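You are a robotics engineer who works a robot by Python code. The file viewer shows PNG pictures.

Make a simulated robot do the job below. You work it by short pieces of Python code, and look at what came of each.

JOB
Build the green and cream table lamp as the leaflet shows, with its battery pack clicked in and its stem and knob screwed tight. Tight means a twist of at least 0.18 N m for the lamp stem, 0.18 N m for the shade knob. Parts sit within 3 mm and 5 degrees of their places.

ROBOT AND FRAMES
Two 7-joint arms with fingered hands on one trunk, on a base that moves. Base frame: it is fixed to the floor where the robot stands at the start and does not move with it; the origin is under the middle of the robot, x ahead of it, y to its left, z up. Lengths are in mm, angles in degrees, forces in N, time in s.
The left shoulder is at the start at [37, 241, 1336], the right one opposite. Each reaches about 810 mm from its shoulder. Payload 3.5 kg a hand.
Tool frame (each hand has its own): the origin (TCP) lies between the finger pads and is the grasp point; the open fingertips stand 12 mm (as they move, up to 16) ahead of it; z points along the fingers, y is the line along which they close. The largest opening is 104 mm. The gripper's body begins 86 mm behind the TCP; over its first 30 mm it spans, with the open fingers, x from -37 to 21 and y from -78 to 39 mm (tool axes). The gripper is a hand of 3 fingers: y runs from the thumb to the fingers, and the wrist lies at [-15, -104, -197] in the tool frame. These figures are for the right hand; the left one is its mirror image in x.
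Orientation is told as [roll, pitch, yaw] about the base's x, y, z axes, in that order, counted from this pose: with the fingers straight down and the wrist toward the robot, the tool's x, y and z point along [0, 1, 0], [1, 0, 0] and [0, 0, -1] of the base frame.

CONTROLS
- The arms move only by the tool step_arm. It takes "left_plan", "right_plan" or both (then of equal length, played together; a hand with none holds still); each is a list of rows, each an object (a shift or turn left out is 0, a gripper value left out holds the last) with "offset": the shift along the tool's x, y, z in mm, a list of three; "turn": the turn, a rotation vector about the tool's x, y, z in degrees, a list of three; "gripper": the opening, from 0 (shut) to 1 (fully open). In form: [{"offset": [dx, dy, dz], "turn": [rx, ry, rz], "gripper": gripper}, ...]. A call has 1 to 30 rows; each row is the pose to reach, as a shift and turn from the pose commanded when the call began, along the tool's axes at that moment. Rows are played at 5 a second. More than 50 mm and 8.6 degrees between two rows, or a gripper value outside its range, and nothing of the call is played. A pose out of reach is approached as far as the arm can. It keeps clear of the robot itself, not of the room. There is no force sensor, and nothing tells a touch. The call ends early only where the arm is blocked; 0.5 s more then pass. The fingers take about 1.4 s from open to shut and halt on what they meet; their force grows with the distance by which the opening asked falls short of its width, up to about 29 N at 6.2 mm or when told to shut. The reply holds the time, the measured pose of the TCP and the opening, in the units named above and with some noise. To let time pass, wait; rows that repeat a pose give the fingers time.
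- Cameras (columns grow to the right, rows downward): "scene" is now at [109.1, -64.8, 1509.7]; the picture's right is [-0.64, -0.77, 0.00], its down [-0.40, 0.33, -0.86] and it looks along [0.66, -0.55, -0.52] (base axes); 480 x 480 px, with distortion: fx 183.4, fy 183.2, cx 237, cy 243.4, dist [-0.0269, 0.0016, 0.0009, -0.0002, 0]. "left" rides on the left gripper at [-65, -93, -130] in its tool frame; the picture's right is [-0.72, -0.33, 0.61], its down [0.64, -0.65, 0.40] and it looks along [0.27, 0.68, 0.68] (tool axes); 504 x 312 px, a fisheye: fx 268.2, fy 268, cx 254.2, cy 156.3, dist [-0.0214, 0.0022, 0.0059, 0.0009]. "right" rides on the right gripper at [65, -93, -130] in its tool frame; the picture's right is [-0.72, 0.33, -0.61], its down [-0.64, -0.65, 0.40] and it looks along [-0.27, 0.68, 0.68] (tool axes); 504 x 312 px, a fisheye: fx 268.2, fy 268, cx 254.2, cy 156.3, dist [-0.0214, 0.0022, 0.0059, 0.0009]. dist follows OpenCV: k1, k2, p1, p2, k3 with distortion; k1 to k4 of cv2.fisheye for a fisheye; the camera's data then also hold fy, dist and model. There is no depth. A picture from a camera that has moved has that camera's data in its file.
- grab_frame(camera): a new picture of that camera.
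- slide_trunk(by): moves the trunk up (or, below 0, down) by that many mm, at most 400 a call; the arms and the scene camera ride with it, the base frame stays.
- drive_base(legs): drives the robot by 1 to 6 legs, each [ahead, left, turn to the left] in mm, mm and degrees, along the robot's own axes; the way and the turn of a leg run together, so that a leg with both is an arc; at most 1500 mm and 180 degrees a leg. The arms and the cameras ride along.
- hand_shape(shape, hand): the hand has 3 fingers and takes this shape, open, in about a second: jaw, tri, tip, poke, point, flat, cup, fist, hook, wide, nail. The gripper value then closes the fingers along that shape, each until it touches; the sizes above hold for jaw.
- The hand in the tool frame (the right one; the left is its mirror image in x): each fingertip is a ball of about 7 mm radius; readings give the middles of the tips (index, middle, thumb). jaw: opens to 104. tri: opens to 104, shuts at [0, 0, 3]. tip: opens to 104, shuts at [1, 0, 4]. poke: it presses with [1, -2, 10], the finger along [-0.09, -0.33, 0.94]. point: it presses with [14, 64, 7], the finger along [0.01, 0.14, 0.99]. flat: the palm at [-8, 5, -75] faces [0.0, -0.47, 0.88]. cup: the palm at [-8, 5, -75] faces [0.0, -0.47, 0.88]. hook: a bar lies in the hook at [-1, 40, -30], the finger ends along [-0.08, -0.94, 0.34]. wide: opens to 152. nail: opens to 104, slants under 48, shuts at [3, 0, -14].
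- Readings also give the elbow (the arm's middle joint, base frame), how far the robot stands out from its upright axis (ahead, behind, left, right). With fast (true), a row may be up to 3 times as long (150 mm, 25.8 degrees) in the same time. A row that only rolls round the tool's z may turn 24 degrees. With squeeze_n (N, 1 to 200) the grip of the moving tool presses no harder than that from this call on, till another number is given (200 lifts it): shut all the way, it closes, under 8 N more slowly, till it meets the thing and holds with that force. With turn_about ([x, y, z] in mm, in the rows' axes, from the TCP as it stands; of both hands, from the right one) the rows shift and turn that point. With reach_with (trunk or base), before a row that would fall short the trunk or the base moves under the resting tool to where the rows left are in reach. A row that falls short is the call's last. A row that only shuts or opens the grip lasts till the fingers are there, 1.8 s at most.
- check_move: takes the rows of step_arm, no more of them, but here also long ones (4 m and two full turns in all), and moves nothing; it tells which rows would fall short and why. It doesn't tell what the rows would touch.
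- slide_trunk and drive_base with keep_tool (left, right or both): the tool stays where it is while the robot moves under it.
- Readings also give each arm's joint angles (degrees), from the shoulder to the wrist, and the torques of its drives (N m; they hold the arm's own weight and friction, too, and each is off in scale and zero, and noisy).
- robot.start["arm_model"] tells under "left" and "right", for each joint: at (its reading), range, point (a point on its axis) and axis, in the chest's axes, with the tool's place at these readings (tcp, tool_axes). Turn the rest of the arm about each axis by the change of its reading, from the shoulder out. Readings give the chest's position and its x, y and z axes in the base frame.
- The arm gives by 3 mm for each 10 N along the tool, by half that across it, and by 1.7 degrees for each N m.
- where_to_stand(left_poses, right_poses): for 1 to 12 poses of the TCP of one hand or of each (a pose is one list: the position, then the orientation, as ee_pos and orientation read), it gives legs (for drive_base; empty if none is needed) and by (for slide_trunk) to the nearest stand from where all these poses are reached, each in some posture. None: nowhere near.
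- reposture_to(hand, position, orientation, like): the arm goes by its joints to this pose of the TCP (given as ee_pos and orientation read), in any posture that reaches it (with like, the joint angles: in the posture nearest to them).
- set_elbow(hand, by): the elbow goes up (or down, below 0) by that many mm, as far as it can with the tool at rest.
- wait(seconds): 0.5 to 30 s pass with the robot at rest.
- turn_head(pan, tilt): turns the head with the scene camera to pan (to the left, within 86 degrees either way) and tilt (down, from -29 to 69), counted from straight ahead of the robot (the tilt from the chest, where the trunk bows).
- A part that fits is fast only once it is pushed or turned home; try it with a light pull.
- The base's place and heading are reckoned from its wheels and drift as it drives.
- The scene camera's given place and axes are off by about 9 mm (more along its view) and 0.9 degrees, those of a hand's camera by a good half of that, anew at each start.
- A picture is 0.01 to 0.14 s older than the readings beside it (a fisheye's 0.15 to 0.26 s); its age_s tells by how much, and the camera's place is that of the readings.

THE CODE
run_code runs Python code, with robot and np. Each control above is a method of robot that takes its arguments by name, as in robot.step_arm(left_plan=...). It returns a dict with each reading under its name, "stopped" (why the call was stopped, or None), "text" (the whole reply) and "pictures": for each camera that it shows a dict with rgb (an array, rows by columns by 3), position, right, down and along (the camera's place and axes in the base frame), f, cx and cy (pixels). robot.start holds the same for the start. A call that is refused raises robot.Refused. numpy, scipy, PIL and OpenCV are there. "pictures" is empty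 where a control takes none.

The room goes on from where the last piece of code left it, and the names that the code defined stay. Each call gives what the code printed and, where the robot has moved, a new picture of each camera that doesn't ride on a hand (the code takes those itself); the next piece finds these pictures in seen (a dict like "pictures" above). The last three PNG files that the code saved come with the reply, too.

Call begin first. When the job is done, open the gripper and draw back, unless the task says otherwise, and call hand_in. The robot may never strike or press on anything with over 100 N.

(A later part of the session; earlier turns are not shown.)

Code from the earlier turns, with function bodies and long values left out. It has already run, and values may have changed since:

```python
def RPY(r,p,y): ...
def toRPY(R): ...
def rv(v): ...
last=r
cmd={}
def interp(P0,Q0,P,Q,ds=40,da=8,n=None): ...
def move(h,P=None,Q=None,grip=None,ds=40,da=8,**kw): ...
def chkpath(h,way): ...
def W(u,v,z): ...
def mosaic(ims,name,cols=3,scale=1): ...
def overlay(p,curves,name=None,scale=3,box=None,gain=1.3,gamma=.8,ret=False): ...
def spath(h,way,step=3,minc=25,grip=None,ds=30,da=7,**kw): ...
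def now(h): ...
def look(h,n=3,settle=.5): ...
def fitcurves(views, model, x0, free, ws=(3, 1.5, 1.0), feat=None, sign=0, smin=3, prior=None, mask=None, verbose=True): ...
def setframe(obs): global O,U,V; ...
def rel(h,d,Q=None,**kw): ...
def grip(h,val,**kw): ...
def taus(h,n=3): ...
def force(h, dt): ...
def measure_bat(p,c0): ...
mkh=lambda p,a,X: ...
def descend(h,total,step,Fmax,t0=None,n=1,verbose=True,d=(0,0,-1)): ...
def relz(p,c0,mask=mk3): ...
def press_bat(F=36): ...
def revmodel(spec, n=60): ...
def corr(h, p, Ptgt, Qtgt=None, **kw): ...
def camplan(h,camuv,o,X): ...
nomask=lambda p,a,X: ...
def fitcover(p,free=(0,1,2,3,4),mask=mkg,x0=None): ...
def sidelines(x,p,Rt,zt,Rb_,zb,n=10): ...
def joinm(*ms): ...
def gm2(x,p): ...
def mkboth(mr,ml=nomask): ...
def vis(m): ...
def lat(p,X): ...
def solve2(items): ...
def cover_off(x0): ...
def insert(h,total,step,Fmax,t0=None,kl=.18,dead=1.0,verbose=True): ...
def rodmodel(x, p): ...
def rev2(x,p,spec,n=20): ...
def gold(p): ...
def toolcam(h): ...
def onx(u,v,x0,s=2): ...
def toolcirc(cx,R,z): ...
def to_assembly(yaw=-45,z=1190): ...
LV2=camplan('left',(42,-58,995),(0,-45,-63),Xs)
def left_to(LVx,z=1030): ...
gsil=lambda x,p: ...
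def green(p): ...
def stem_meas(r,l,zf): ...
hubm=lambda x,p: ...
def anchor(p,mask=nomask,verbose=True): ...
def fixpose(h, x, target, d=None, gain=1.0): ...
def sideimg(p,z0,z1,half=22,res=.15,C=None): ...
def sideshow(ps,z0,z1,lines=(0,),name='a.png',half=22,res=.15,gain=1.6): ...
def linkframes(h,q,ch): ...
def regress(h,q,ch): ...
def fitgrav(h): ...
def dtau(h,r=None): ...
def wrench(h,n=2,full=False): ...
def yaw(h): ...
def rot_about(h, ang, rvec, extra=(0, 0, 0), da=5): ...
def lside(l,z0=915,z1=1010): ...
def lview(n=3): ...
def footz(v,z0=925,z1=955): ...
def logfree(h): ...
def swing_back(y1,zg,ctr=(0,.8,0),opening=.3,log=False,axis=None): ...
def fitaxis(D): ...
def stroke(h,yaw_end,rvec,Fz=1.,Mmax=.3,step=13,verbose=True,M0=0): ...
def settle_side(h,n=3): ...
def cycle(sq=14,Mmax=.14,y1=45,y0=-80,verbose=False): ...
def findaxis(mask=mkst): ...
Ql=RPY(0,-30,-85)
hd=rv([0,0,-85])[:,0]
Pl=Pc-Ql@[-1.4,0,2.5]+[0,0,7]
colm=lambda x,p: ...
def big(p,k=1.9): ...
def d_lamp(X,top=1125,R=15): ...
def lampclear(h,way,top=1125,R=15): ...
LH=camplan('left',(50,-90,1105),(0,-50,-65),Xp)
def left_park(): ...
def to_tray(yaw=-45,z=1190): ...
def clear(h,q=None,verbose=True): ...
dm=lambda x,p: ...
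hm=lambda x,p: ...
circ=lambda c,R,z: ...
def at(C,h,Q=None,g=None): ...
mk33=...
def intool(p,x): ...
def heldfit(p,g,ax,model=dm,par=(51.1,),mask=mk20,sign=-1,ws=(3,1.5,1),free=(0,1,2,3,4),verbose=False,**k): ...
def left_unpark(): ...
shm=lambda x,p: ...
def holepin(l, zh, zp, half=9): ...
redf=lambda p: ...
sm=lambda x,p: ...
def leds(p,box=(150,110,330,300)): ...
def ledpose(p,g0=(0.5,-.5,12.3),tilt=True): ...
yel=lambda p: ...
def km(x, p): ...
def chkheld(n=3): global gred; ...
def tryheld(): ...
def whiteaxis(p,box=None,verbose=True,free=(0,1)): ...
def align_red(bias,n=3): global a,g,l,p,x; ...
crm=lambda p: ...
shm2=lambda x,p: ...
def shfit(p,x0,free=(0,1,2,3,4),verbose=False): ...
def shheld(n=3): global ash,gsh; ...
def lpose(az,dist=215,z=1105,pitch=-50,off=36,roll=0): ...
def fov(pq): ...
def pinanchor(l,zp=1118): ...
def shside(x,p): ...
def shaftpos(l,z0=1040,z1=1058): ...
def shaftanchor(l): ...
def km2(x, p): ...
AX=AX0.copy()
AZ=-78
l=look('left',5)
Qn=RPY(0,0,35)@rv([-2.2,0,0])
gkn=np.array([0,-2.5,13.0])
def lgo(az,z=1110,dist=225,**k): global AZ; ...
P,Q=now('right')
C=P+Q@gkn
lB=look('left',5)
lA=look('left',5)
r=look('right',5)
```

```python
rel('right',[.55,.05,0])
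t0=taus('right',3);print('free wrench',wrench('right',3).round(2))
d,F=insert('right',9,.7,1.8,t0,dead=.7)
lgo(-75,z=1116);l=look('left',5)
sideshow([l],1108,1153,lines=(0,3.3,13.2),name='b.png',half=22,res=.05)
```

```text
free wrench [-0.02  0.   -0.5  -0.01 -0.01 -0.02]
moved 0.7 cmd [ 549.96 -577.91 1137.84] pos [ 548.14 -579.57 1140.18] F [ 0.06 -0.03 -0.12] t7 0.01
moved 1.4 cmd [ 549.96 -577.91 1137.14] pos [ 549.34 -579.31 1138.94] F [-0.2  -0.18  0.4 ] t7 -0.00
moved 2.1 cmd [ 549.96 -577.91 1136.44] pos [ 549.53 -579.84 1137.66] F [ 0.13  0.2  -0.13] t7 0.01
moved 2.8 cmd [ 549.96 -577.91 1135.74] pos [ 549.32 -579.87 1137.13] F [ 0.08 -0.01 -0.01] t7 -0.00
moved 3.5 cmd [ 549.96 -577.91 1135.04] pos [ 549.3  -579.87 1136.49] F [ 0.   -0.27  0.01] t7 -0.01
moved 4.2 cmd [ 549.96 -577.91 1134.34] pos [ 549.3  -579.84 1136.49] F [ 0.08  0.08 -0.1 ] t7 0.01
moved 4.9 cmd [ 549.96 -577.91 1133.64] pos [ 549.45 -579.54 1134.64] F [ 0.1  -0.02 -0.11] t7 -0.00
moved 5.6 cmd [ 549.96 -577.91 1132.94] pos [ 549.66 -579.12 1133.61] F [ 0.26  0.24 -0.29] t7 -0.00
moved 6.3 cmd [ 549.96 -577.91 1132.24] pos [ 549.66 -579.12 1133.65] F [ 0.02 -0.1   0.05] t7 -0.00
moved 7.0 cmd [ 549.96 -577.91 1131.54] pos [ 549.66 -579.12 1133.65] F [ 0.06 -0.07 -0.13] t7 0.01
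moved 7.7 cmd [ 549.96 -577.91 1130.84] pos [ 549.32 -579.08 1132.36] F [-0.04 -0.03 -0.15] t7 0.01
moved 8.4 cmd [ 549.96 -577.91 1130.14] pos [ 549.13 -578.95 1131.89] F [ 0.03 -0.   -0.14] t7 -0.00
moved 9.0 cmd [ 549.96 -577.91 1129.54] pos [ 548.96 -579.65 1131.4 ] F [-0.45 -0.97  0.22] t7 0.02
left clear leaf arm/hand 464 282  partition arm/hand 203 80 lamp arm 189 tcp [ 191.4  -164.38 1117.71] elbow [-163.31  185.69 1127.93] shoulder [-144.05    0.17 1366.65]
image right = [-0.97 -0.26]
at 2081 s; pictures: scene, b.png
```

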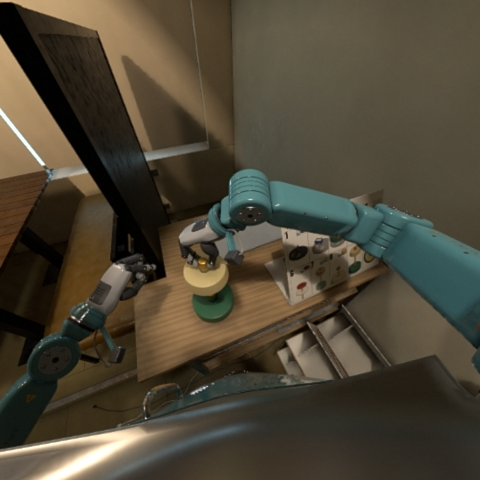

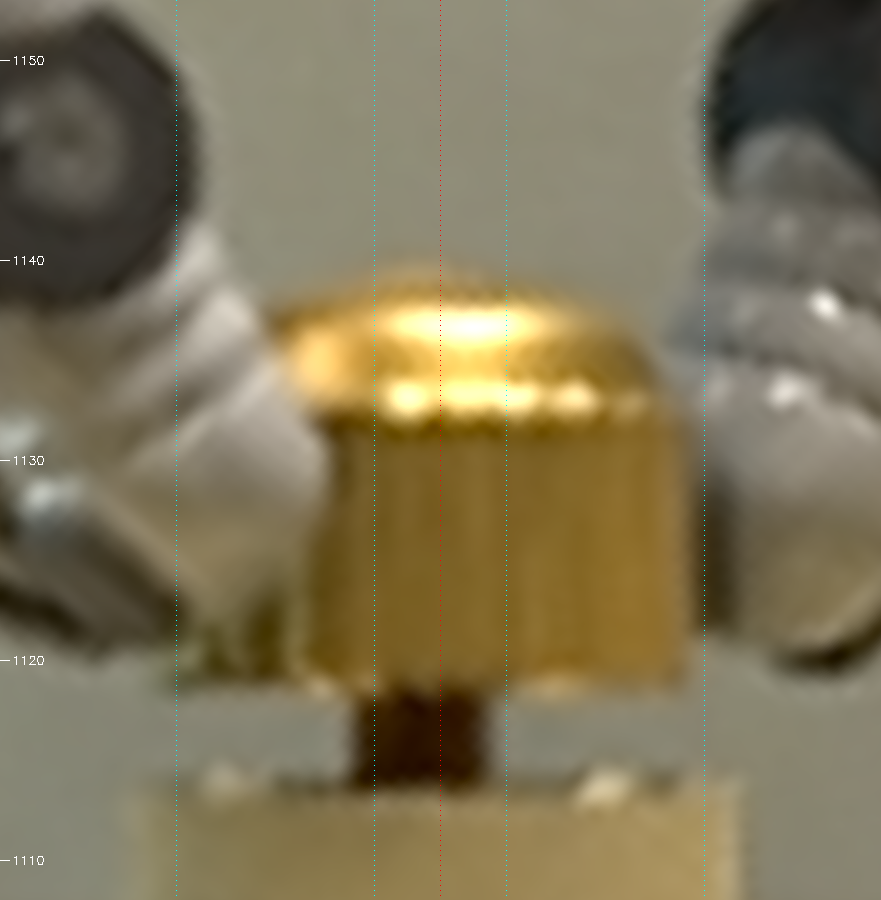

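```python
d,F=insert('right',5,.6,2.0,t0,dead=.7)
def knobgap(l,show=None):
    # height of the gap between hub top and knob bottom, from the background seen beside the pin
    im,s,z=sideimg(l,1108,1126,14,.05);g=im[...,2]/(im[...,0]+1)
    col=(abs(s+1)>5)&(abs(s+1)<10.5);pr=g[:,col].mean(1);lo=np.median(pr[z>1121]);hb=np.median(pr[z<1111]);
    return z,pr,lo,hb
l=look('left',4);lk=[l]
rvec=cmd['right'][1]@np.array([0,-2.0,0]);rvec[2]=0
w=wrench('right',2);print(w.round(2))
rvec,lg=stroke('right',-80,rvec,Fz=1.,Mmax=.12,step=12,M0=-.02)
l=look('left',4);lk.append(l)
sideshow(lk,1108,1143,lines=(0,3.3,13.2),name='b.png',half=22,res=.05)
```

```text
moved 0.6 cmd [ 549.96 -577.91 1128.94] pos [ 548.97 -579.75 1131.26] F [-0.68 -1.01 -0.17] t7 0.05
moved 1.2 cmd [ 549.84 -578.09 1128.34] pos [ 548.99 -580.2  1130.53] F [-0.24 -0.6   2.09] t7 0.02
[-0.24 -0.15  1.64  0.01 -0.03  0.  ]
yaw 23 pos [ 549.1 -580.  1131. ] F [-0.1 -0.3  0.2] M [-0.02 -0.02 -0.03]
yaw 11 pos [ 549.4 -580.3 1130.5] F [-0.2  0.1  2.3] M [ 0.   -0.02  0.01]
yaw -1 pos [ 549.2 -580.1 1130.9] F [-0.2 -0.6  0.4] M [0.01 0.06 0.  ]
yaw -13 pos [ 549.4 -581.6 1130.6] F [ 0.1 -0.5  1.1] M [ 0.   -0.    0.03]
yaw -25 pos [ 549.3 -581.1 1130.3] F [ 0.2 -0.4  0.6] M [-0.03  0.   -0.01]
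yaw -37 pos [ 549.2 -581.7 1130.1] F [ 0.4 -0.2  0.5] M [-0.05 -0.03 -0.02]
yaw -49 pos [ 549.3 -581.9 1129.3] F [-0.2 -0.7  2.5] M [-0.04 -0.03  0.01]
yaw -61 pos [ 548.9 -581.6 1130. ] F [-0.1  0.1  0.5] M [-0.02  0.02 -0.02]
yaw -73 pos [ 548.4 -581.7 1129.9] F [-0.2 -0.2 -0.1] M [-0.01  0.03 -0.02]
yaw -80 pos [ 549.2 -582.1 1130.3] F [-1.5 -1.5  0.5] M [-0.01  0.02  0.02]
image right = [-0.97 -0.26]
image right = [-0.97 -0.25]
at 2099 s; pictures: scene, b.png
```

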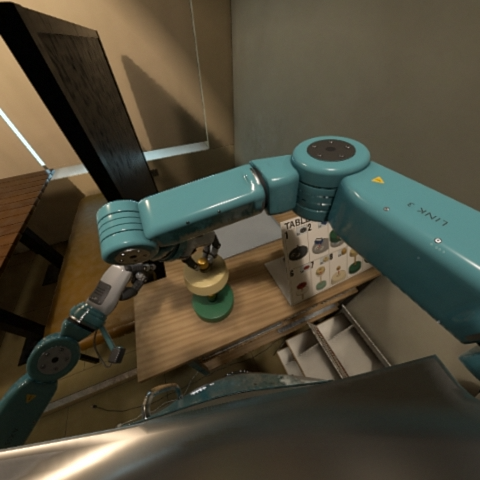

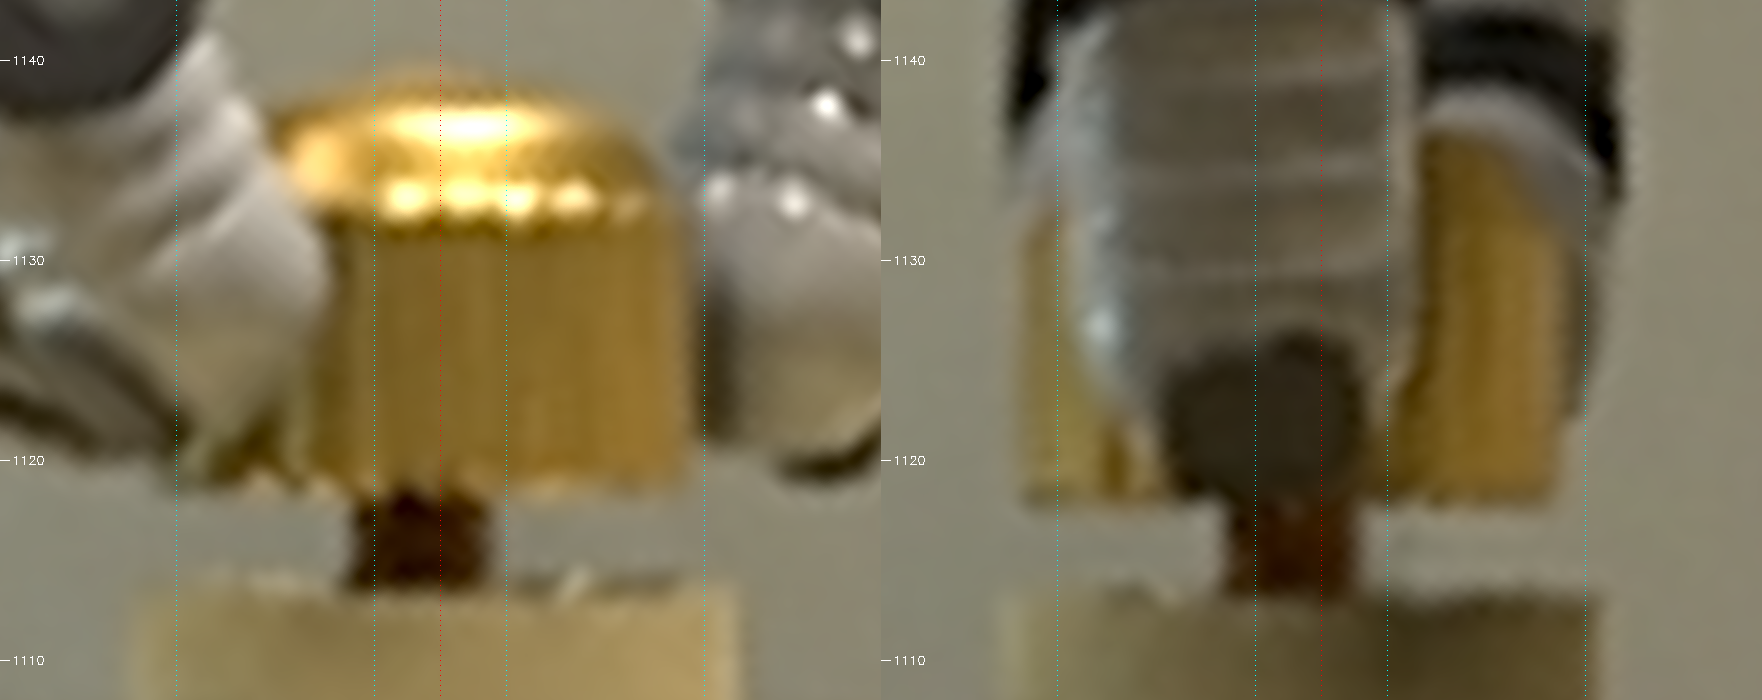

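```python
def knobgap(l):
    im,s,z=sideimg(l,1109,1123,14,.05);b=im[...,2]
    col=((s+1)>5)&((s+1)<10.5);pr=b[:,col].mean(1)
    bgim,_,_=sideimg(l,1114,1118,40,.2);bg=np.median(bgim[:,-25:,2])
    kn=np.median(pr[z>1121]);hb=np.median(pr[z<1111]);k=np.argmax(pr*((z>1112)&(z<1119)))
    f=np.where(np.arange(len(z))<k,(pr-kn)/(bg-kn),(pr-hb)/(bg-hb));return float(np.clip(f,0,1)[(z>1111.5)&(z<1120.5)].sum()*.05)
print([round(knobgap(l),2) for l in lk])
AXS=np.array([547.8,-580.7]);gap=4.7;klog=[]
def kcycle(sq=8,Mmax=.11,y1=45,y0=-80,step=13,verbose=False):
    global gap
    swing_back(y1,1113.3+gap+12,ctr=(0,-1.2,0),opening=.37);rvec=cmd['right'][1]@[0,-1.8,0];rvec[2]=0
    w0=wrench('right',1)
    grip('right',0,squeeze_n=sq);w=settle_side('right');tips=last['right_fingertips']
    rvec,log=stroke('right',y0,rvec,Fz=.5,Mmax=Mmax,step=step,verbose=verbose,M0=-.01);klog.append(log)
    l=look('left',3);lk.append(l);gap=knobgap(l)
    print('gap %.2f'%gap,'end yaw %.0f'%yaw('right'),'Fside max',np.hypot(log[:,3],log[:,4]).max().round(1),'Fz',log[:,5].min().round(1),log[:,5].max().round(1),'Mz',log[:,8].round(2).tolist());return log
for i in range(3):
    log=kcycle()
    if yaw('right')>-79: break
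clear('right')
sideshow(lk[-3:],1108,1143,lines=(0,3.3,13.2),name='b.png',half=19,res=.06)
```

```text
[4.38, 4.49]
right opening 38.7 [[9.2, 26.5, 4.3], [-8.7, 25.8, 4.0], [0.1, -27.9, 3.0]]
right opening 17.0 [[9.1, 13.4, 4.3], [-8.3, 13.0, 3.4], [0.7, -20.7, 3.3]]
gap 3.24 end yaw -80 Fside max 2.8 Fz -0.8 2.6 Mz [-0.06, 0.03, -0.03, -0.03, -0.0, 0.03, -0.01, 0.0, -0.02, 0.01]
right opening 38.4 [[8.7, 26.2, 4.1], [-8.3, 27.2, 4.0], [-0.2, -28.0, 2.6]]
right opening 20.2 [[8.7, 16.5, 4.0], [-8.9, 15.8, 4.0], [0.2, -20.6, 2.6]]
gap 1.03 end yaw -80 Fside max 1.8 Fz -1.1 0.3 Mz [-0.01, -0.03, -0.0, -0.02, -0.01, -0.02, -0.01, -0.02, -0.04, 0.0]
right opening 37.0 [[9.6, 25.7, 3.8], [-8.6, 26.1, 4.0], [0.1, -27.2, 2.7]]
right opening 20.7 [[8.2, 14.9, 3.9], [-9.6, 14.2, 3.6], [-0.8, -20.6, 2.9]]
gap 0.09 end yaw -80 Fside max 2.7 Fz -1.0 3.2 Mz [0.02, -0.06, -0.06, 0.03, -0.01, -0.02, 0.05, 0.03, -0.02, 0.03]
right clear leaf arm/hand 192 126  partition arm/hand 179 133 lamp arm 136 tcp [ 142.99 -288.84 1124.64] elbow [  34.44 -471.84 1357.42] shoulder [-268.28 -463.87 1366.2 ]
image right = [-0.97 -0.25]
image right = [-0.97 -0.25]
image right = [-0.97 -0.26]
at 2181 s; pictures: scene, b.png
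```

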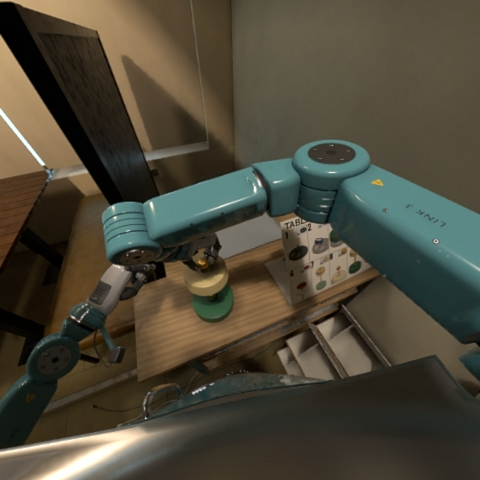

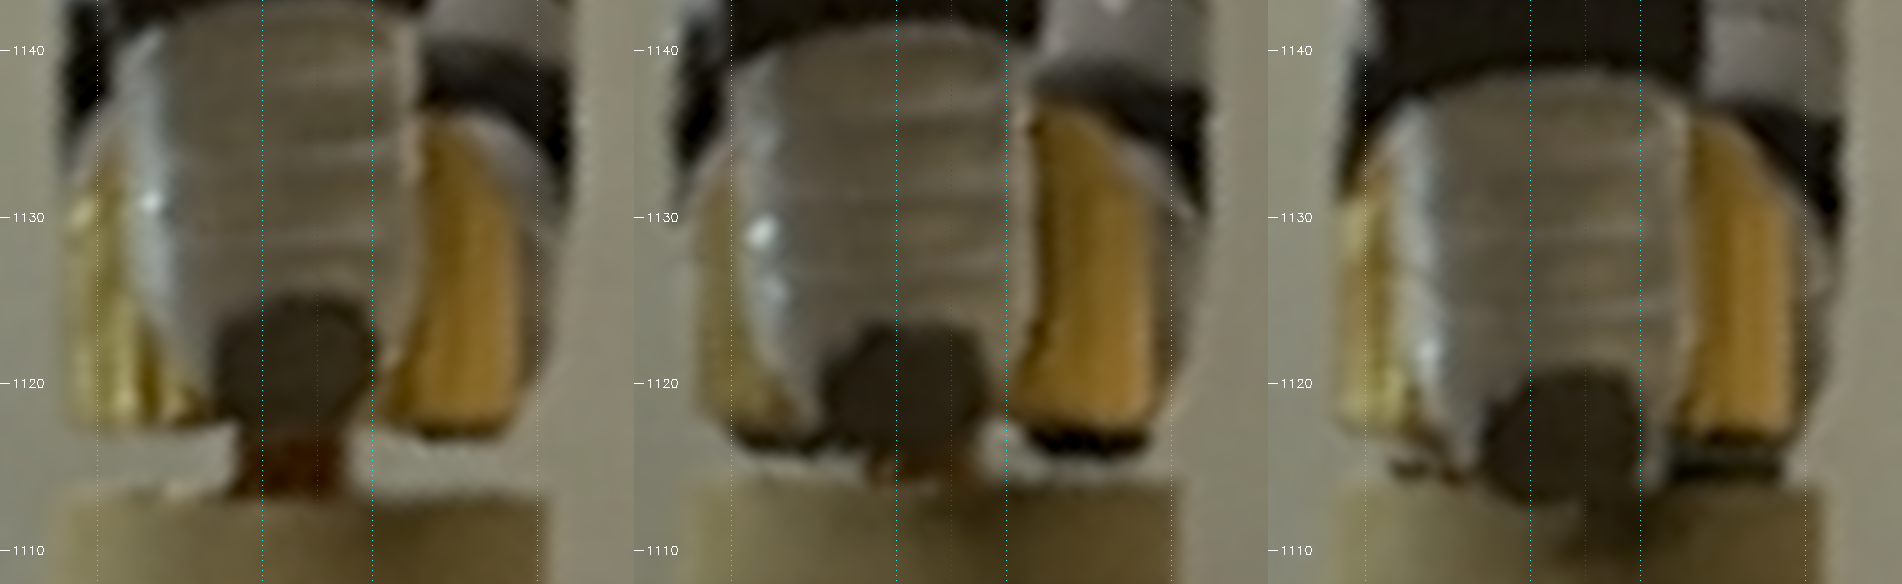

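```python
gap=3.1;gaps=[];lk=[]
def kcycle(sq=8,Mmax=.11,y1=45,y0=-80,step=13,verbose=False):
    global gap
    swing_back(15,1113.3+gap+12,ctr=(0,-1.2,0),opening=.37)
    l=look('left',3);lk.append(l);g_=knobgap(l);gaps.append(g_)
    if abs(g_-gap)<.8: gap=g_
    Q=RPY(0,0,y1);Pt=np.r_[AXS,1113.3+gap+11.8]-Q@np.array([0,-1.2,0]);move('right',Pt,Q,da=6.6);p=look('right',1);corr('right',p,Pt,Q)
    rvec=cmd['right'][1]@[0,-1.8,0];rvec[2]=0
    grip('right',0,squeeze_n=sq);w=settle_side('right')
    rvec,log=stroke('right',y0,rvec,Fz=.5,Mmax=Mmax,step=step,verbose=verbose,M0=-.01);klog.append(log)
    print('gap before %.2f'%g_,'end yaw %.0f'%yaw('right'),'Fside max',np.hypot(log[:,3],log[:,4]).max().round(1),'Fz',log[:,5].min().round(1),log[:,5].max().round(1),'Mz',log[:,8].round(2).tolist())
    gap=max(0,gap-1.25*(y1-yaw('right'))/360);return log
for i in range(4):
    log=kcycle()
    if yaw('right')>-79: break
sideshow(lk[-4:],1108,1140,lines=(0,3.3,13.2),name='b.png',half=18,res=.08)
```

```text
right opening 37.4 [[9.3, 26.3, 3.9], [-7.7, 25.7, 4.0], [0.0, -26.2, 2.8]]
right opening 20.2 [[9.2, 14.6, 3.7], [-8.8, 15.9, 4.8], [0.2, -19.9, 3.1]]
stop
gap before 2.66 end yaw -20 Fside max 2.0 Fz -0.6 0.2 Mz [-0.0, -0.03, -0.04, -0.01, 0.12]
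image right = [-0.97 -0.25]
at 2201 s; pictures: scene, b.png
```

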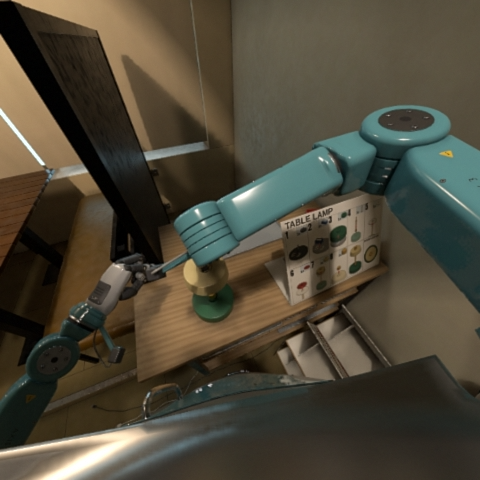

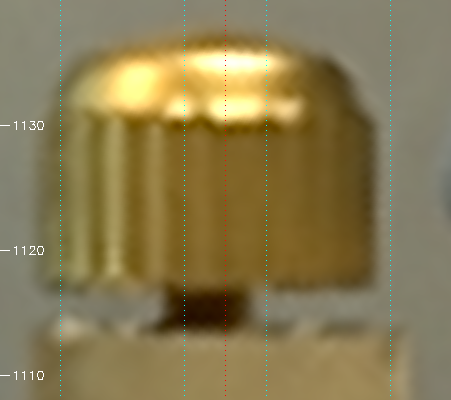

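```python
ws=np.array([wrench('right',1) for _ in range(6)]);print(ws.mean(0).round(2),ws[:,5].round(2))
def stroke(h,yaw_end,rvec,Fz=1.,Mmax=.3,step=13,verbose=True,M0=0):
    adj=np.zeros(3);log=[]
    while yaw(h)>yaw_end+.5:
        a=min(step,yaw(h)-yaw_end);rvec=rot_about(h,-a,rvec,adj,da=4.5);w=wrench(h,1)
        if w[5]-M0>Mmax*.8: w=(w+3*wrench(h,3))/4   # confirm a high reading
        adj=np.r_[w[:2]*.15 if np.hypot(*w[:2])>.8 else np.zeros(2),np.clip((w[2]-Fz)*.2,-.5,.5)]
        P=now(h)[0];log.append((yaw(h),*P[:2],*w,P[2]))
        if verbose: print('yaw %.0f'%yaw(h),'pos',P.round(1),'F',w[:3].round(1),'M',w[3:].round(2))
        if w[5]-M0>Mmax or np.hypot(*w[:2])>6: print('stop');break
    return rvec,np.array(log)
if ws[:,5].mean()<.07:
    rvec=cmd['right'][1]@[0,-1.8,0];rvec[2]=0
    rvec,log=stroke('right',-80,rvec,Fz=.5,Mmax=.11,M0=-.01)
```

```text
[ 0.39  1.08  0.55  0.   -0.01  0.  ] [ 0.02 -0.    0.    0.   -0.01  0.  ]
yaw -33 pos [ 548.7 -582.1 1126.1] F [ 1.7  2.2 -0.5] M [ 0.02 -0.    0.01]
yaw -46 pos [ 549.1 -582.4 1126.5] F [0.8 0.9 1.5] M [-0.02  0.   -0.  ]
yaw -59 pos [ 549.1 -582.1 1126.3] F [ 1.2  0.9 -1. ] M [-0.05 -0.04 -0.01]
yaw -72 pos [ 548.8 -582.9 1125.9] F [ 0.8  0.5 -0.4] M [ 0.    0.03 -0.  ]
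yaw -80 pos [ 548.4 -581.9 1125.9] F [1.  0.1 0.3] M [-0.03 -0.01  0.01]
at 2211 s; pictures: scene
```

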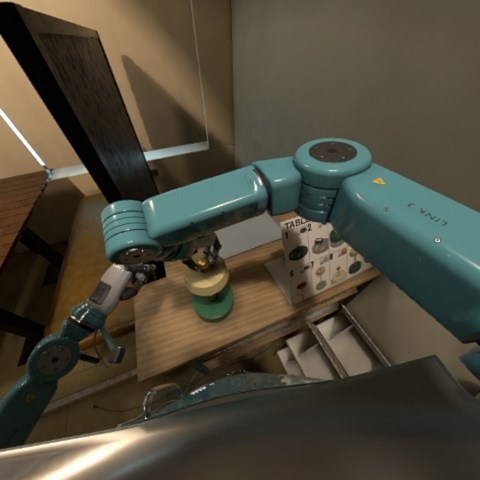

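```python
gap=2.75
def kcycle(sq=8,Mmax=.11,y1=45,y0=-80,step=13,verbose=False):
    global gap
    swing_back(15,1113.3+gap+12,ctr=(0,-1.2,0),opening=.37)
    l=look('left',3);lk.append(l);g_=knobgap(l);gaps.append(g_)
    Q=RPY(0,0,y1);Pt=np.r_[AXS,1113.3+gap+12]-Q@np.array([0,-1.2,0]);move('right',Pt,Q,da=6.6);p=look('right',1);corr('right',p,Pt,Q)
    rvec=cmd['right'][1]@[0,-1.8,0];rvec[2]=0
    grip('right',0,squeeze_n=sq);w=settle_side('right')
    rvec,log=stroke('right',y0,rvec,Fz=.5,Mmax=Mmax,step=step,verbose=verbose,M0=-.01);klog.append(log)
    print('gap before %.2f (model %.2f)'%(g_,gap),'end yaw %.0f'%yaw('right'),'Fside max',np.hypot(log[:,3],log[:,4]).max().round(1),'Fz',log[:,5].min().round(1),log[:,5].max().round(1),'Mz',log[:,8].round(2).tolist())
    gap=max(0,gap-1.25*(y1-yaw('right'))/360);return log
for i in range(4):
    log=kcycle()
    if yaw('right')>-79: break
sideshow(lk[-4:],1108,1140,lines=(0,3.3,13.2),name='b.png',half=18,res=.08)
```

```text
right opening 36.9 [[7.9, 25.8, 5.0], [-9.2, 25.1, 3.8], [-0.4, -28.1, 3.7]]
right opening 17.8 [[8.9, 15.0, 5.4], [-9.0, 14.7, 4.1], [0.4, -18.4, 2.5]]
gap before 2.32 (model 2.75) end yaw -80 Fside max 2.8 Fz -0.9 2.2 Mz [-0.05, -0.08, 0.06, 0.07, -0.03, -0.03, -0.01, 0.0, -0.01, -0.05]
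right opening 38.6 [[8.6, 27.6, 3.8], [-8.3, 26.5, 4.2], [0.1, -27.3, 3.0]]
right opening 19.1 [[9.2, 15.1, 4.5], [-8.6, 14.7, 3.4], [0.0, -19.9, 2.8]]
gap before 1.58 (model 2.32) end yaw -80 Fside max 2.8 Fz -0.9 2.8 Mz [-0.09, -0.03, -0.02, -0.03, -0.0, -0.02, -0.05, 0.01, -0.02, 0.02]
right opening 37.1 [[9.2, 26.5, 4.3], [-8.3, 26.1, 3.6], [-0.1, -28.2, 3.0]]
right opening 21.0 [[8.8, 14.1, 3.6], [-7.6, 15.9, 3.5], [-0.1, -21.7, 2.7]]
gap before 0.95 (model 1.88) end yaw -80 Fside max 2.5 Fz -0.5 1.0 Mz [-0.06, -0.06, -0.02, -0.03, -0.03, -0.02, -0.02, 0.05, -0.03, -0.02]
right opening 39.4 [[7.9, 27.6, 4.0], [-9.7, 26.5, 4.0], [0.0, -28.0, 3.3]]
right opening 18.1 [[8.8, 14.9, 4.6], [-7.5, 15.4, 4.2], [0.2, -18.6, 2.7]]
gap before 1.95 (model 1.45) end yaw -80 Fside max 2.9 Fz -0.2 1.8 Mz [-0.04, -0.02, -0.03, -0.02, -0.06, 0.03, -0.01, 0.03, -0.02, -0.02]
image right = [-0.97 -0.25]
image right = [-0.97 -0.26]
image right = [-0.97 -0.26]
image right = [-0.97 -0.25]
at 2322 s; pictures: scene, b.png
```

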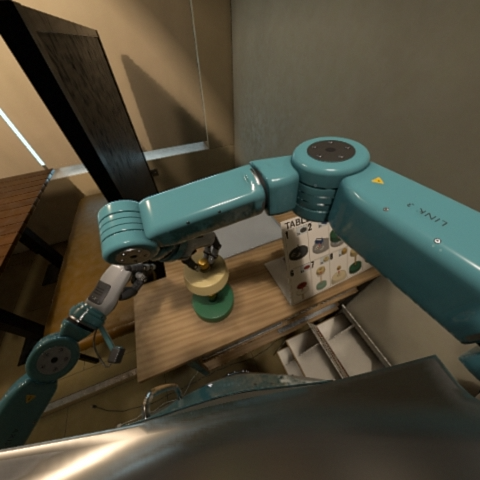

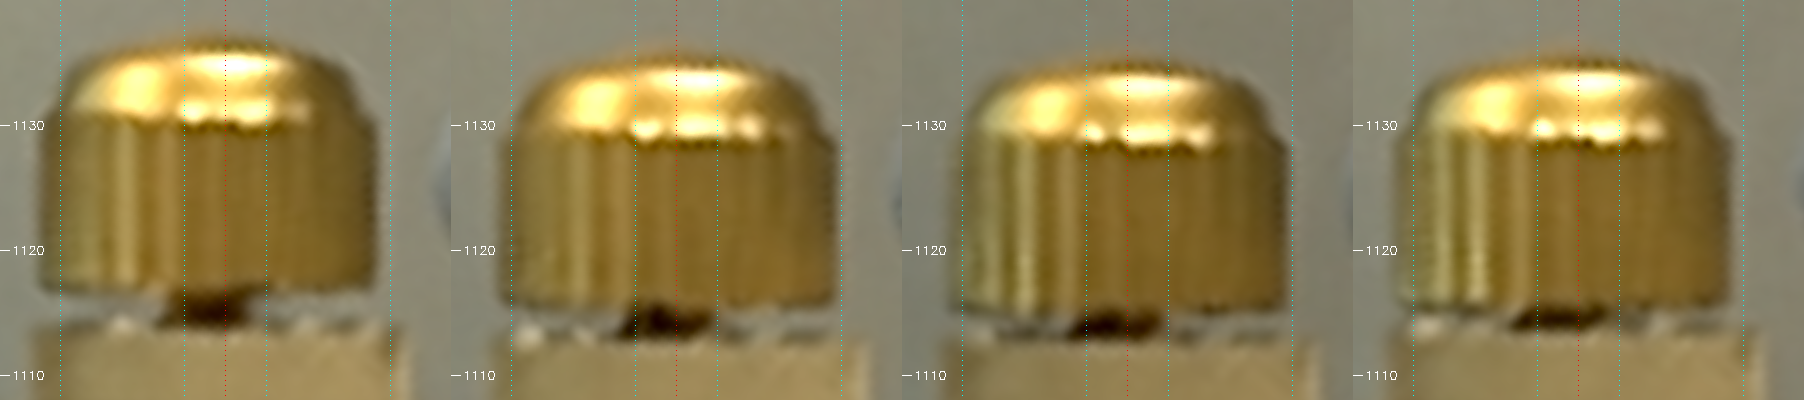

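```python
gap=1.3
for i in range(4):
    log=kcycle(sq=10,step=13 if i<2 else 9,Mmax=.1)
    if yaw('right')>-79 or log[-1,8]>.09: break
ws=np.array([wrench('right',1) for _ in range(4)]);print(ws.mean(0).round(2),ws[:,5].round(2))
sideshow(lk[-4:],1108,1140,lines=(0,3.3,13.2),name='b.png',half=18,res=.08)
```

```text
right opening 38.2 [[9.1, 25.8, 4.0], [-9.5, 27.3, 4.6], [-0.9, -27.6, 3.2]]
right opening 20.2 [[8.9, 15.1, 3.9], [-8.7, 16.8, 4.3], [0.1, -21.7, 3.1]]
gap before 1.10 (model 1.30) end yaw -80 Fside max 2.0 Fz -1.6 0.7 Mz [-0.04, -0.01, -0.03, -0.03, -0.02, 0.01, -0.02, 0.03, -0.04, -0.02]
right opening 38.6 [[8.9, 26.6, 4.1], [-8.9, 26.0, 3.0], [0.2, -28.3, 3.3]]
right opening 19.1 [[8.9, 15.0, 3.6], [-8.8, 14.8, 3.7], [0.3, -20.8, 2.3]]
gap before 1.08 (model 0.87) end yaw -80 Fside max 3.0 Fz -2.2 3.0 Mz [-0.03, -0.06, -0.04, 0.02, -0.04, -0.02, -0.02, -0.03, 0.02, 0.04]
right opening 39.4 [[8.0, 25.5, 3.7], [-8.9, 26.4, 4.0], [-0.4, -27.3, 3.3]]
right opening 21.1 [[9.5, 17.3, 3.5], [-8.3, 16.0, 3.2], [-0.7, -19.6, 2.5]]
gap before 0.93 (model 0.43) end yaw -80 Fside max 2.9 Fz -0.4 2.2 Mz [-0.03, -0.02, -0.01, -0.0, -0.01, -0.01, -0.0, 0.0, -0.01, 0.03, 0.01, 0.04, 0.01, 0.05]
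right opening 37.9 [[8.1, 25.9, 3.0], [-9.0, 26.3, 4.0], [-0.4, -26.6, 2.6]]
right opening 19.2 [[7.8, 16.8, 3.8], [-8.1, 16.1, 4.7], [-0.8, -19.4, 2.5]]
stop
gap before 0.71 (model 0.00) end yaw 18 Fside max 2.2 Fz -3.2 0.5 Mz [0.04, -0.0, 0.1]
[-0.12 -0.58  0.58  0.    0.    0.09] [0.09 0.08 0.09 0.09]
image right = [-0.97 -0.26]
image right = [-0.97 -0.26]
image right = [-0.97 -0.26]
image right = [-0.97 -0.26]
at 2432 s; pictures: scene, b.png
```

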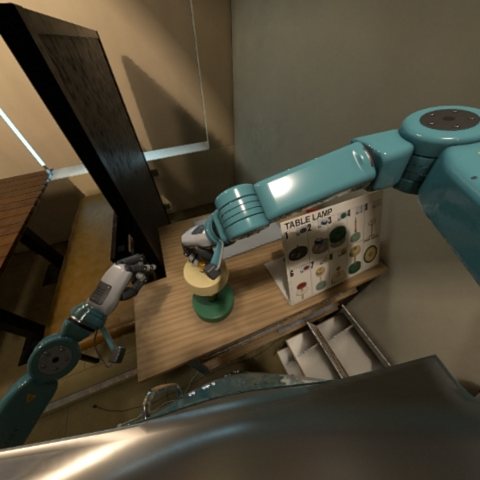

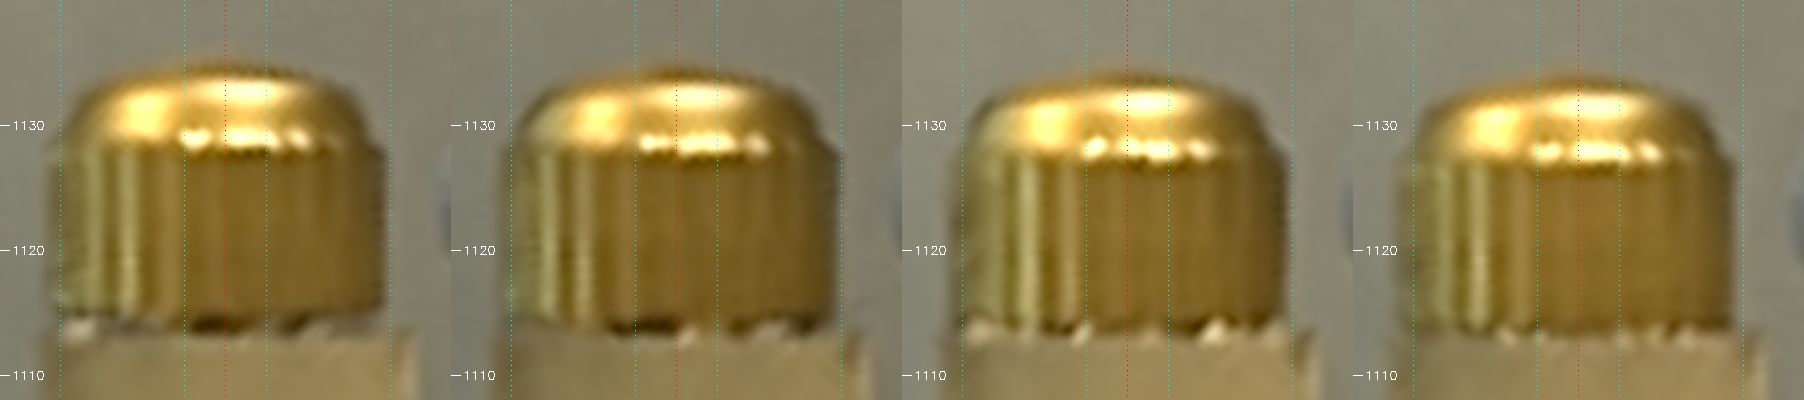

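```python
grip('right',.37)
setframe({'robot':np.r_[last['robot x, y, heading'][:2],0],'lamp':np.r_[AXS,0]})
AX=AXS.copy()
print(Pl,toRPY(Ql),hd)
hd2=np.array(hd)[:2]
Pl1=np.r_[AX-hd2*108,972];Pl2=np.r_[AX-hd2*58,945]
wl=[LH,LV2,(W(140,-140,985),RPY(0,-30,-60)),(Pl1,Ql),(Pl2,Ql)]
print(chkpath('left',wl+[(np.r_[Pl2[:2],922],Ql)]))
# clearance of the poking hand from the shade (a drum R 61, z 1064..1115) and from the stem
box=np.array([[x_,y_,z_] for x_ in(-23,28) for y_,z_ in((41,-12),(41,-60),(41,-100),(30,-129),(-55,-12),(-55,-129),(0,10),(-65,-197),(-140,-197))])
P0,Q0=cmd['left'];ms=mt=1e9
for P,Q in wl:
    for Pi,Qi in interp(P0,Q0,P,Q,15,4):
        X=Pi+box@Qi.T;rr=np.linalg.norm(X[:,:2]-AX,axis=1)
        ms=min(ms,np.hypot(np.maximum(rr-61,0),np.maximum(np.maximum(1064-X[:,2],X[:,2]-1115),0)).min());mt=min(mt,(rr-13).min())
    P0,Q0=P,Q
print('shade',ms,'stem',mt)
```

```text
right opening 38.5 [[8.5, 26.2, 4.1], [-8.4, 25.5, 3.8], [0.8, -26.4, 3.2]]
frame [ 483.13 -279.06] -15.89 res [[-1.6, 0.2], [1.6, -0.2]] robot [-237.68 -222.19]
[ 540.72 -527.95  932.67] [  0. -30. -85.] [ 0.09 -1.   -0.  ]
every row is in reach
shade 19.18791405394602 stem 23.617600698834217
at 2434 s; pictures: scene
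```

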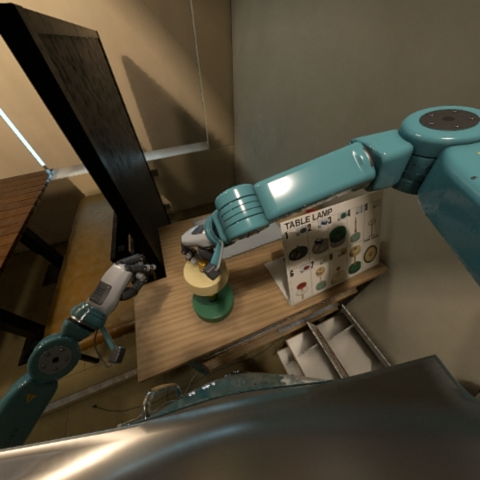

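```python
Pl1=np.r_[AX-hd2*115,950];Pl2=np.r_[AX-hd2*57,941]
spath('left',[LH,LV2,(W(140,-135,975),RPY(0,-30,-60)),(Pl1,Ql)],minc=10,ds=20,da=5)
spath('left',[(Pl2,Ql)],minc=10,ds=10,da=5)
tl0=taus('left',3)
l=look('left',2);r=look('right',2)
mosaic([big(r),big(l)],'a.png',2)
print(now('left')[0],last['left_fingertips'])
```

```text
left clear leaf arm/hand 466 256  partition arm/hand 208 175 lamp arm 184 tcp [ 103.37 -164.32  948.73] elbow [ -62.26  238.03 1198.62] shoulder [-153.79    2.79 1366.1 ]
left clear leaf arm/hand 411 203  partition arm/hand 186 187 lamp arm 127 tcp [ 123.06 -218.03  939.11] elbow [ -11.27  199.48 1185.15] shoulder [-153.77    2.69 1366.1 ]
[ 541.87 -523.27  939.45] [[-1.7, -0.3, 2.7], [9.2, -3.6, -46.7], [-5.6, -3.1, -40.8]]
at 2446 s; pictures: scene, a.png
```

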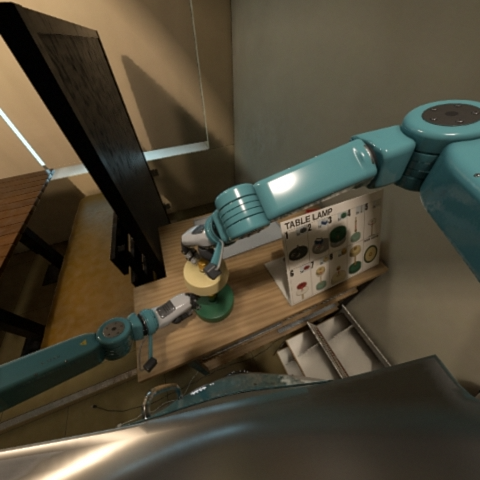

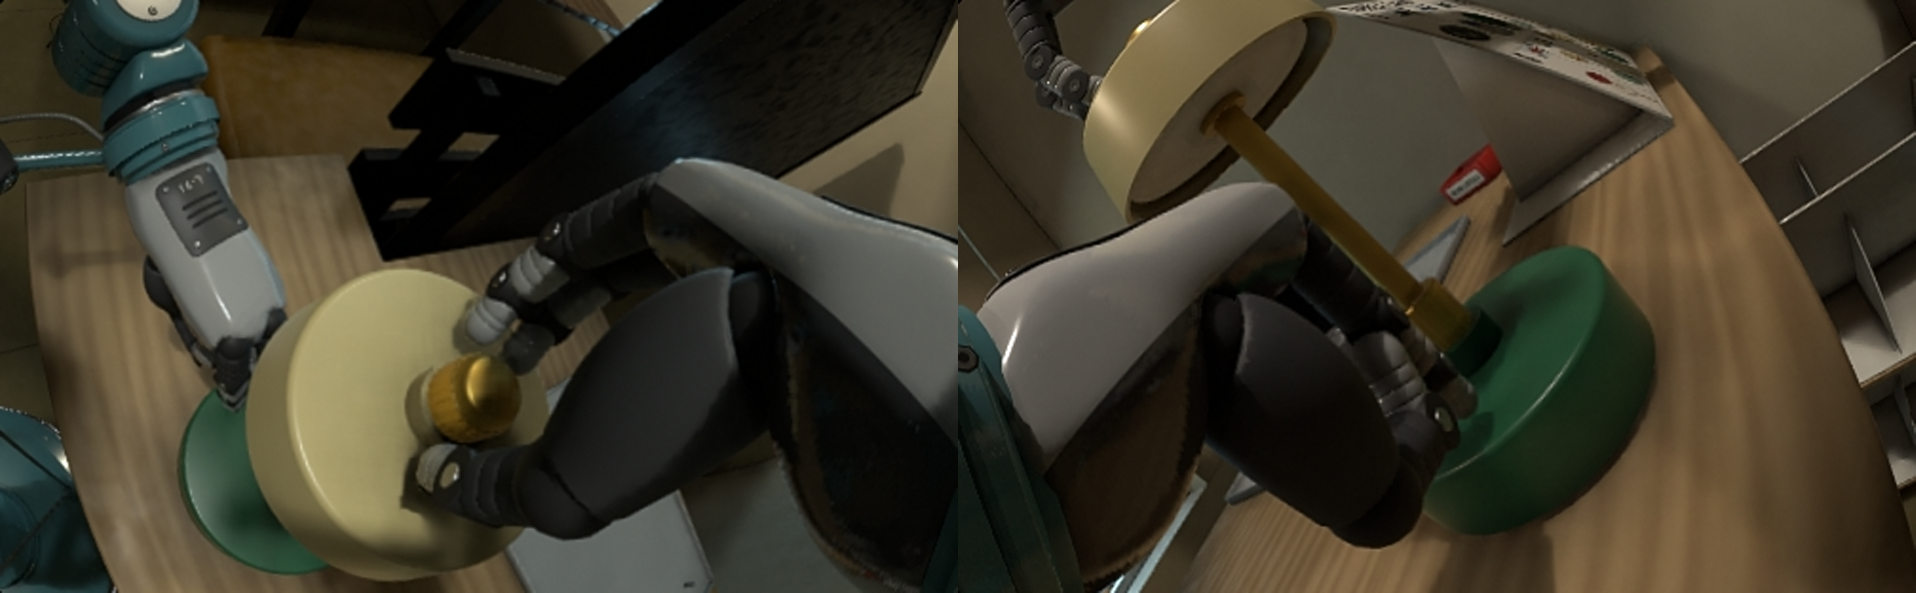

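```python
rel('left',[0,0,-6],ds=3)
d,F=insert('left',16,1.5,13,tl0,kl=.15,dead=1.5)
p=look('right',3)
xh_,_=fitcurves([p],km2,np.r_[AX,1113.3,0,0,13.25,13,9.8,19],[0,1],ws=(2.5,1.5,1),mask=mk33,smin=2)
Q=RPY(0,0,40);Pt=np.r_[AXS,1113.3+11.6]-Q@np.array([0,-1.2,0]);move('right',Pt,Q,da=6);p=look('right',2);corr('right',p,Pt,Q)
wfree=wrench('right',4);print('free',wfree.round(3))
grip('right',0,squeeze_n=8);print(settle_side('right').round(2))
grip('right',0,squeeze_n=18);print(settle_side('right').round(2))
print(wrench('right',3).round(2),last['right_fingertips'])
ka_=look('right',3);overlay(ka_,[],'a.png',scale=6,box=(170,130,310,280),gain=1.4)
```

```text
moved 1.5 cmd [ 542.83 -523.92  933.5 ] pos [ 542.   -523.77  932.91] F [ 0.15 -1.32 -0.53] t7 0.00
moved 3.0 cmd [ 542.83 -523.92  932.  ] pos [ 542.65 -522.74  930.6 ] F [-0.   -1.56  0.98] t7 -0.05
moved 4.5 cmd [ 542.83 -524.15  930.5 ] pos [ 542.95 -523.24  930.63] F [-0.18 -0.56  2.23] t7 -0.06
moved 6.0 cmd [ 542.83 -524.15  929.  ] pos [ 542.25 -523.78  930.09] F [0.64 1.51 6.76] t7 -0.09
moved 7.5 cmd [ 542.93 -523.92  927.5 ] pos [ 542.26 -524.29  930.2 ] F [ 0.61 -0.29  6.86] t7 -0.11
moved 9.0 cmd [ 542.93 -523.92  926.  ] pos [ 542.3  -523.91  930.13] F [ 0.09 -0.21 10.04] t7 -0.18
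moved 10.5 cmd [ 542.93 -523.92  924.5 ] pos [ 542.7  -524.13  929.97] F [-0.13  0.9  12.59] t7 -0.23
moved 12.0 cmd [ 542.93 -523.92  923.  ] pos [ 542.3  -523.65  929.18] F [ 0.26  2.2  14.53] t7 -0.23
fit [547.38, -581.27, 1113.3, 0.0, 0.0, 13.25, 13.0, 9.8, 19.0] sd [0.1, 0.05] n 23 med 0.14 inl 0.87
free [-0.09 -0.   -0.02 -0.   -0.01 -0.  ]
right opening 19.3 [[9.3, 15.5, 5.4], [-9.1, 14.2, 4.0], [0.2, -22.2, 3.0]]
[ 0.53  0.41  1.78 -0.01 -0.02  0.01]
right opening 15.6 [[9.3, 14.0, 5.0], [-8.9, 13.7, 3.1], [-0.2, -19.5, 2.6]]
[-0.    0.83  1.23  0.   -0.01  0.05]
[-0.21  0.77  1.48  0.02  0.05  0.1 ] [[9.3, 14.0, 5.0], [-9.0, 13.6, 4.3], [-0.2, -19.5, 2.6]]
at 2467 s; pictures: scene, a.png
```

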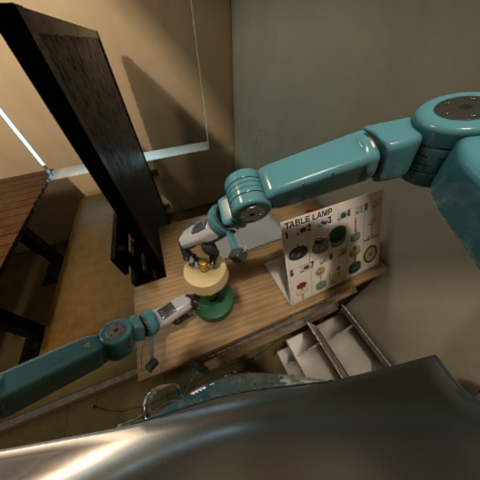

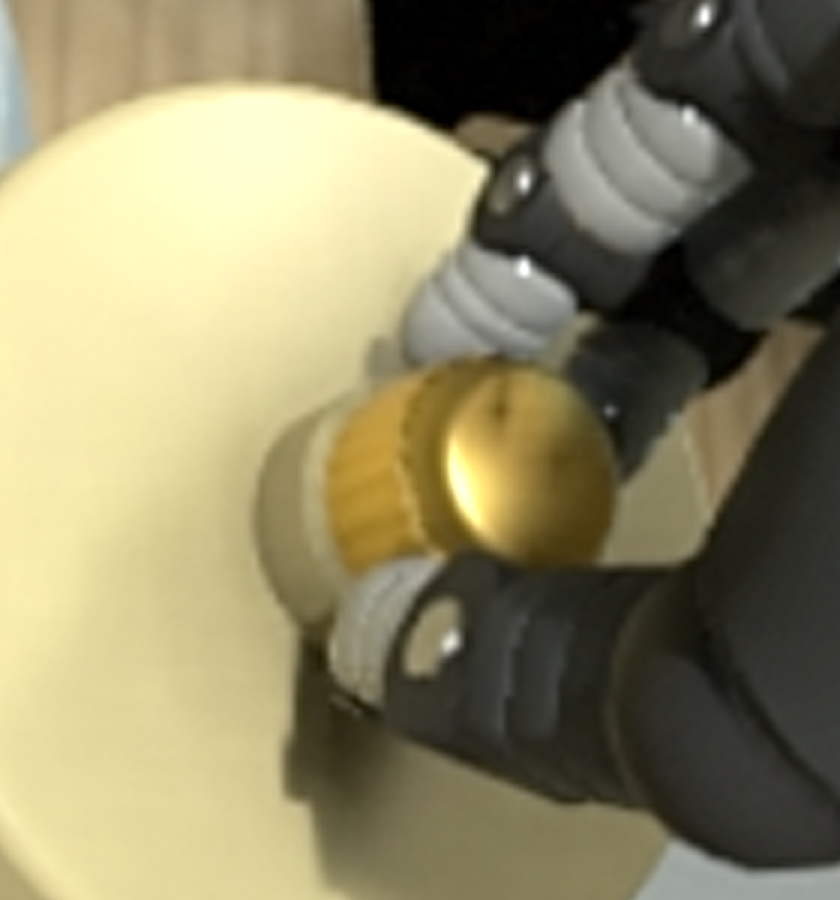

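```python
rvec=cmd['right'][1]@[0,-2.0,0];rvec[2]=0
rvec,log=stroke('right',-20,rvec,Fz=-.3,Mmax=.29,step=4,M0=0)
ws=np.array([wrench('right',1) for _ in range(5)]);print(ws.mean(0).round(2),ws[:,5].round(2),last['right_fingertips'])
print('left',force('left',taus('left',2)-tl0))
kb_=look('right',3);mosaic([overlay(p,[],scale=6,box=(170,130,310,280),gain=1.4,ret=True) for p in (ka_,kb_)],'a.png',2)
```

```text
yaw 36 pos [ 549.6 -580.6 1124.9] F [-0.4  0.9  1.9] M [-0.02 -0.02  0.03]
yaw 32 pos [ 549.6 -580.4 1125.1] F [0.1 0.1 1.7] M [-0.03 -0.03  0.04]
yaw 28 pos [ 549.9 -580.3 1125.7] F [ 0.5  0.5 -0.6] M [-0.02 -0.02  0.06]
yaw 24 pos [ 550.1 -580.6 1125.7] F [-0.2  0.1 -0.3] M [-0.01 -0.02  0.08]
yaw 20 pos [ 550.1 -580.8 1125.6] F [ 0.3  0.1 -0.4] M [-0.01 -0.02  0.09]
yaw 16 pos [ 550.  -580.8 1125.4] F [-0.1  0.2 -1.1] M [-0.03 -0.04  0.1 ]
yaw 12 pos [ 549.9 -581.1 1125.1] F [-0.4 -0.2 -0.5] M [ 0.   -0.    0.15]
yaw 8 pos [ 550.1 -582.  1125.1] F [ 0.3 -0.3 -1.1] M [-0.04 -0.05  0.09]
yaw 4 pos [ 549.8 -581.7 1124.7] F [-0.4 -0.4  1.4] M [-0.03 -0.03  0.06]
yaw 0 pos [ 550.3 -581.1 1124.9] F [-1.3  0.5 -0.6] M [ 0.   -0.    0.08]
yaw -4 pos [ 550.1 -581.1 1125.2] F [0.1 2.5 0.9] M [ 0.01 -0.01  0.14]
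yaw -8 pos [ 550.1 -581.6 1124.2] F [1.8 2.6 0.4] M [-0.   -0.02  0.15]
yaw -12 pos [ 550.4 -581.6 1124.6] F [ 1.7  3.3 -1.1] M [ 0.01 -0.01  0.16]
yaw -16 pos [ 549.6 -579.9 1124.7] F [0.4 0.4 2. ] M [-0.04 -0.03  0.02]
yaw -20 pos [ 549.4 -580.6 1125.6] F [ 2.  -0.6 -0.6] M [-0.   -0.05  0.11]
[ 2.69  0.77 -1.13 -0.01 -0.04  0.17] [0.12 0.15 0.19 0.19 0.19] [[8.3, 11.0, 4.4], [-9.1, 14.2, 4.2], [1.2, -16.7, 3.9]]
left [ 0.23  1.23 12.58]
at 2488 s; pictures: scene, a.png
```

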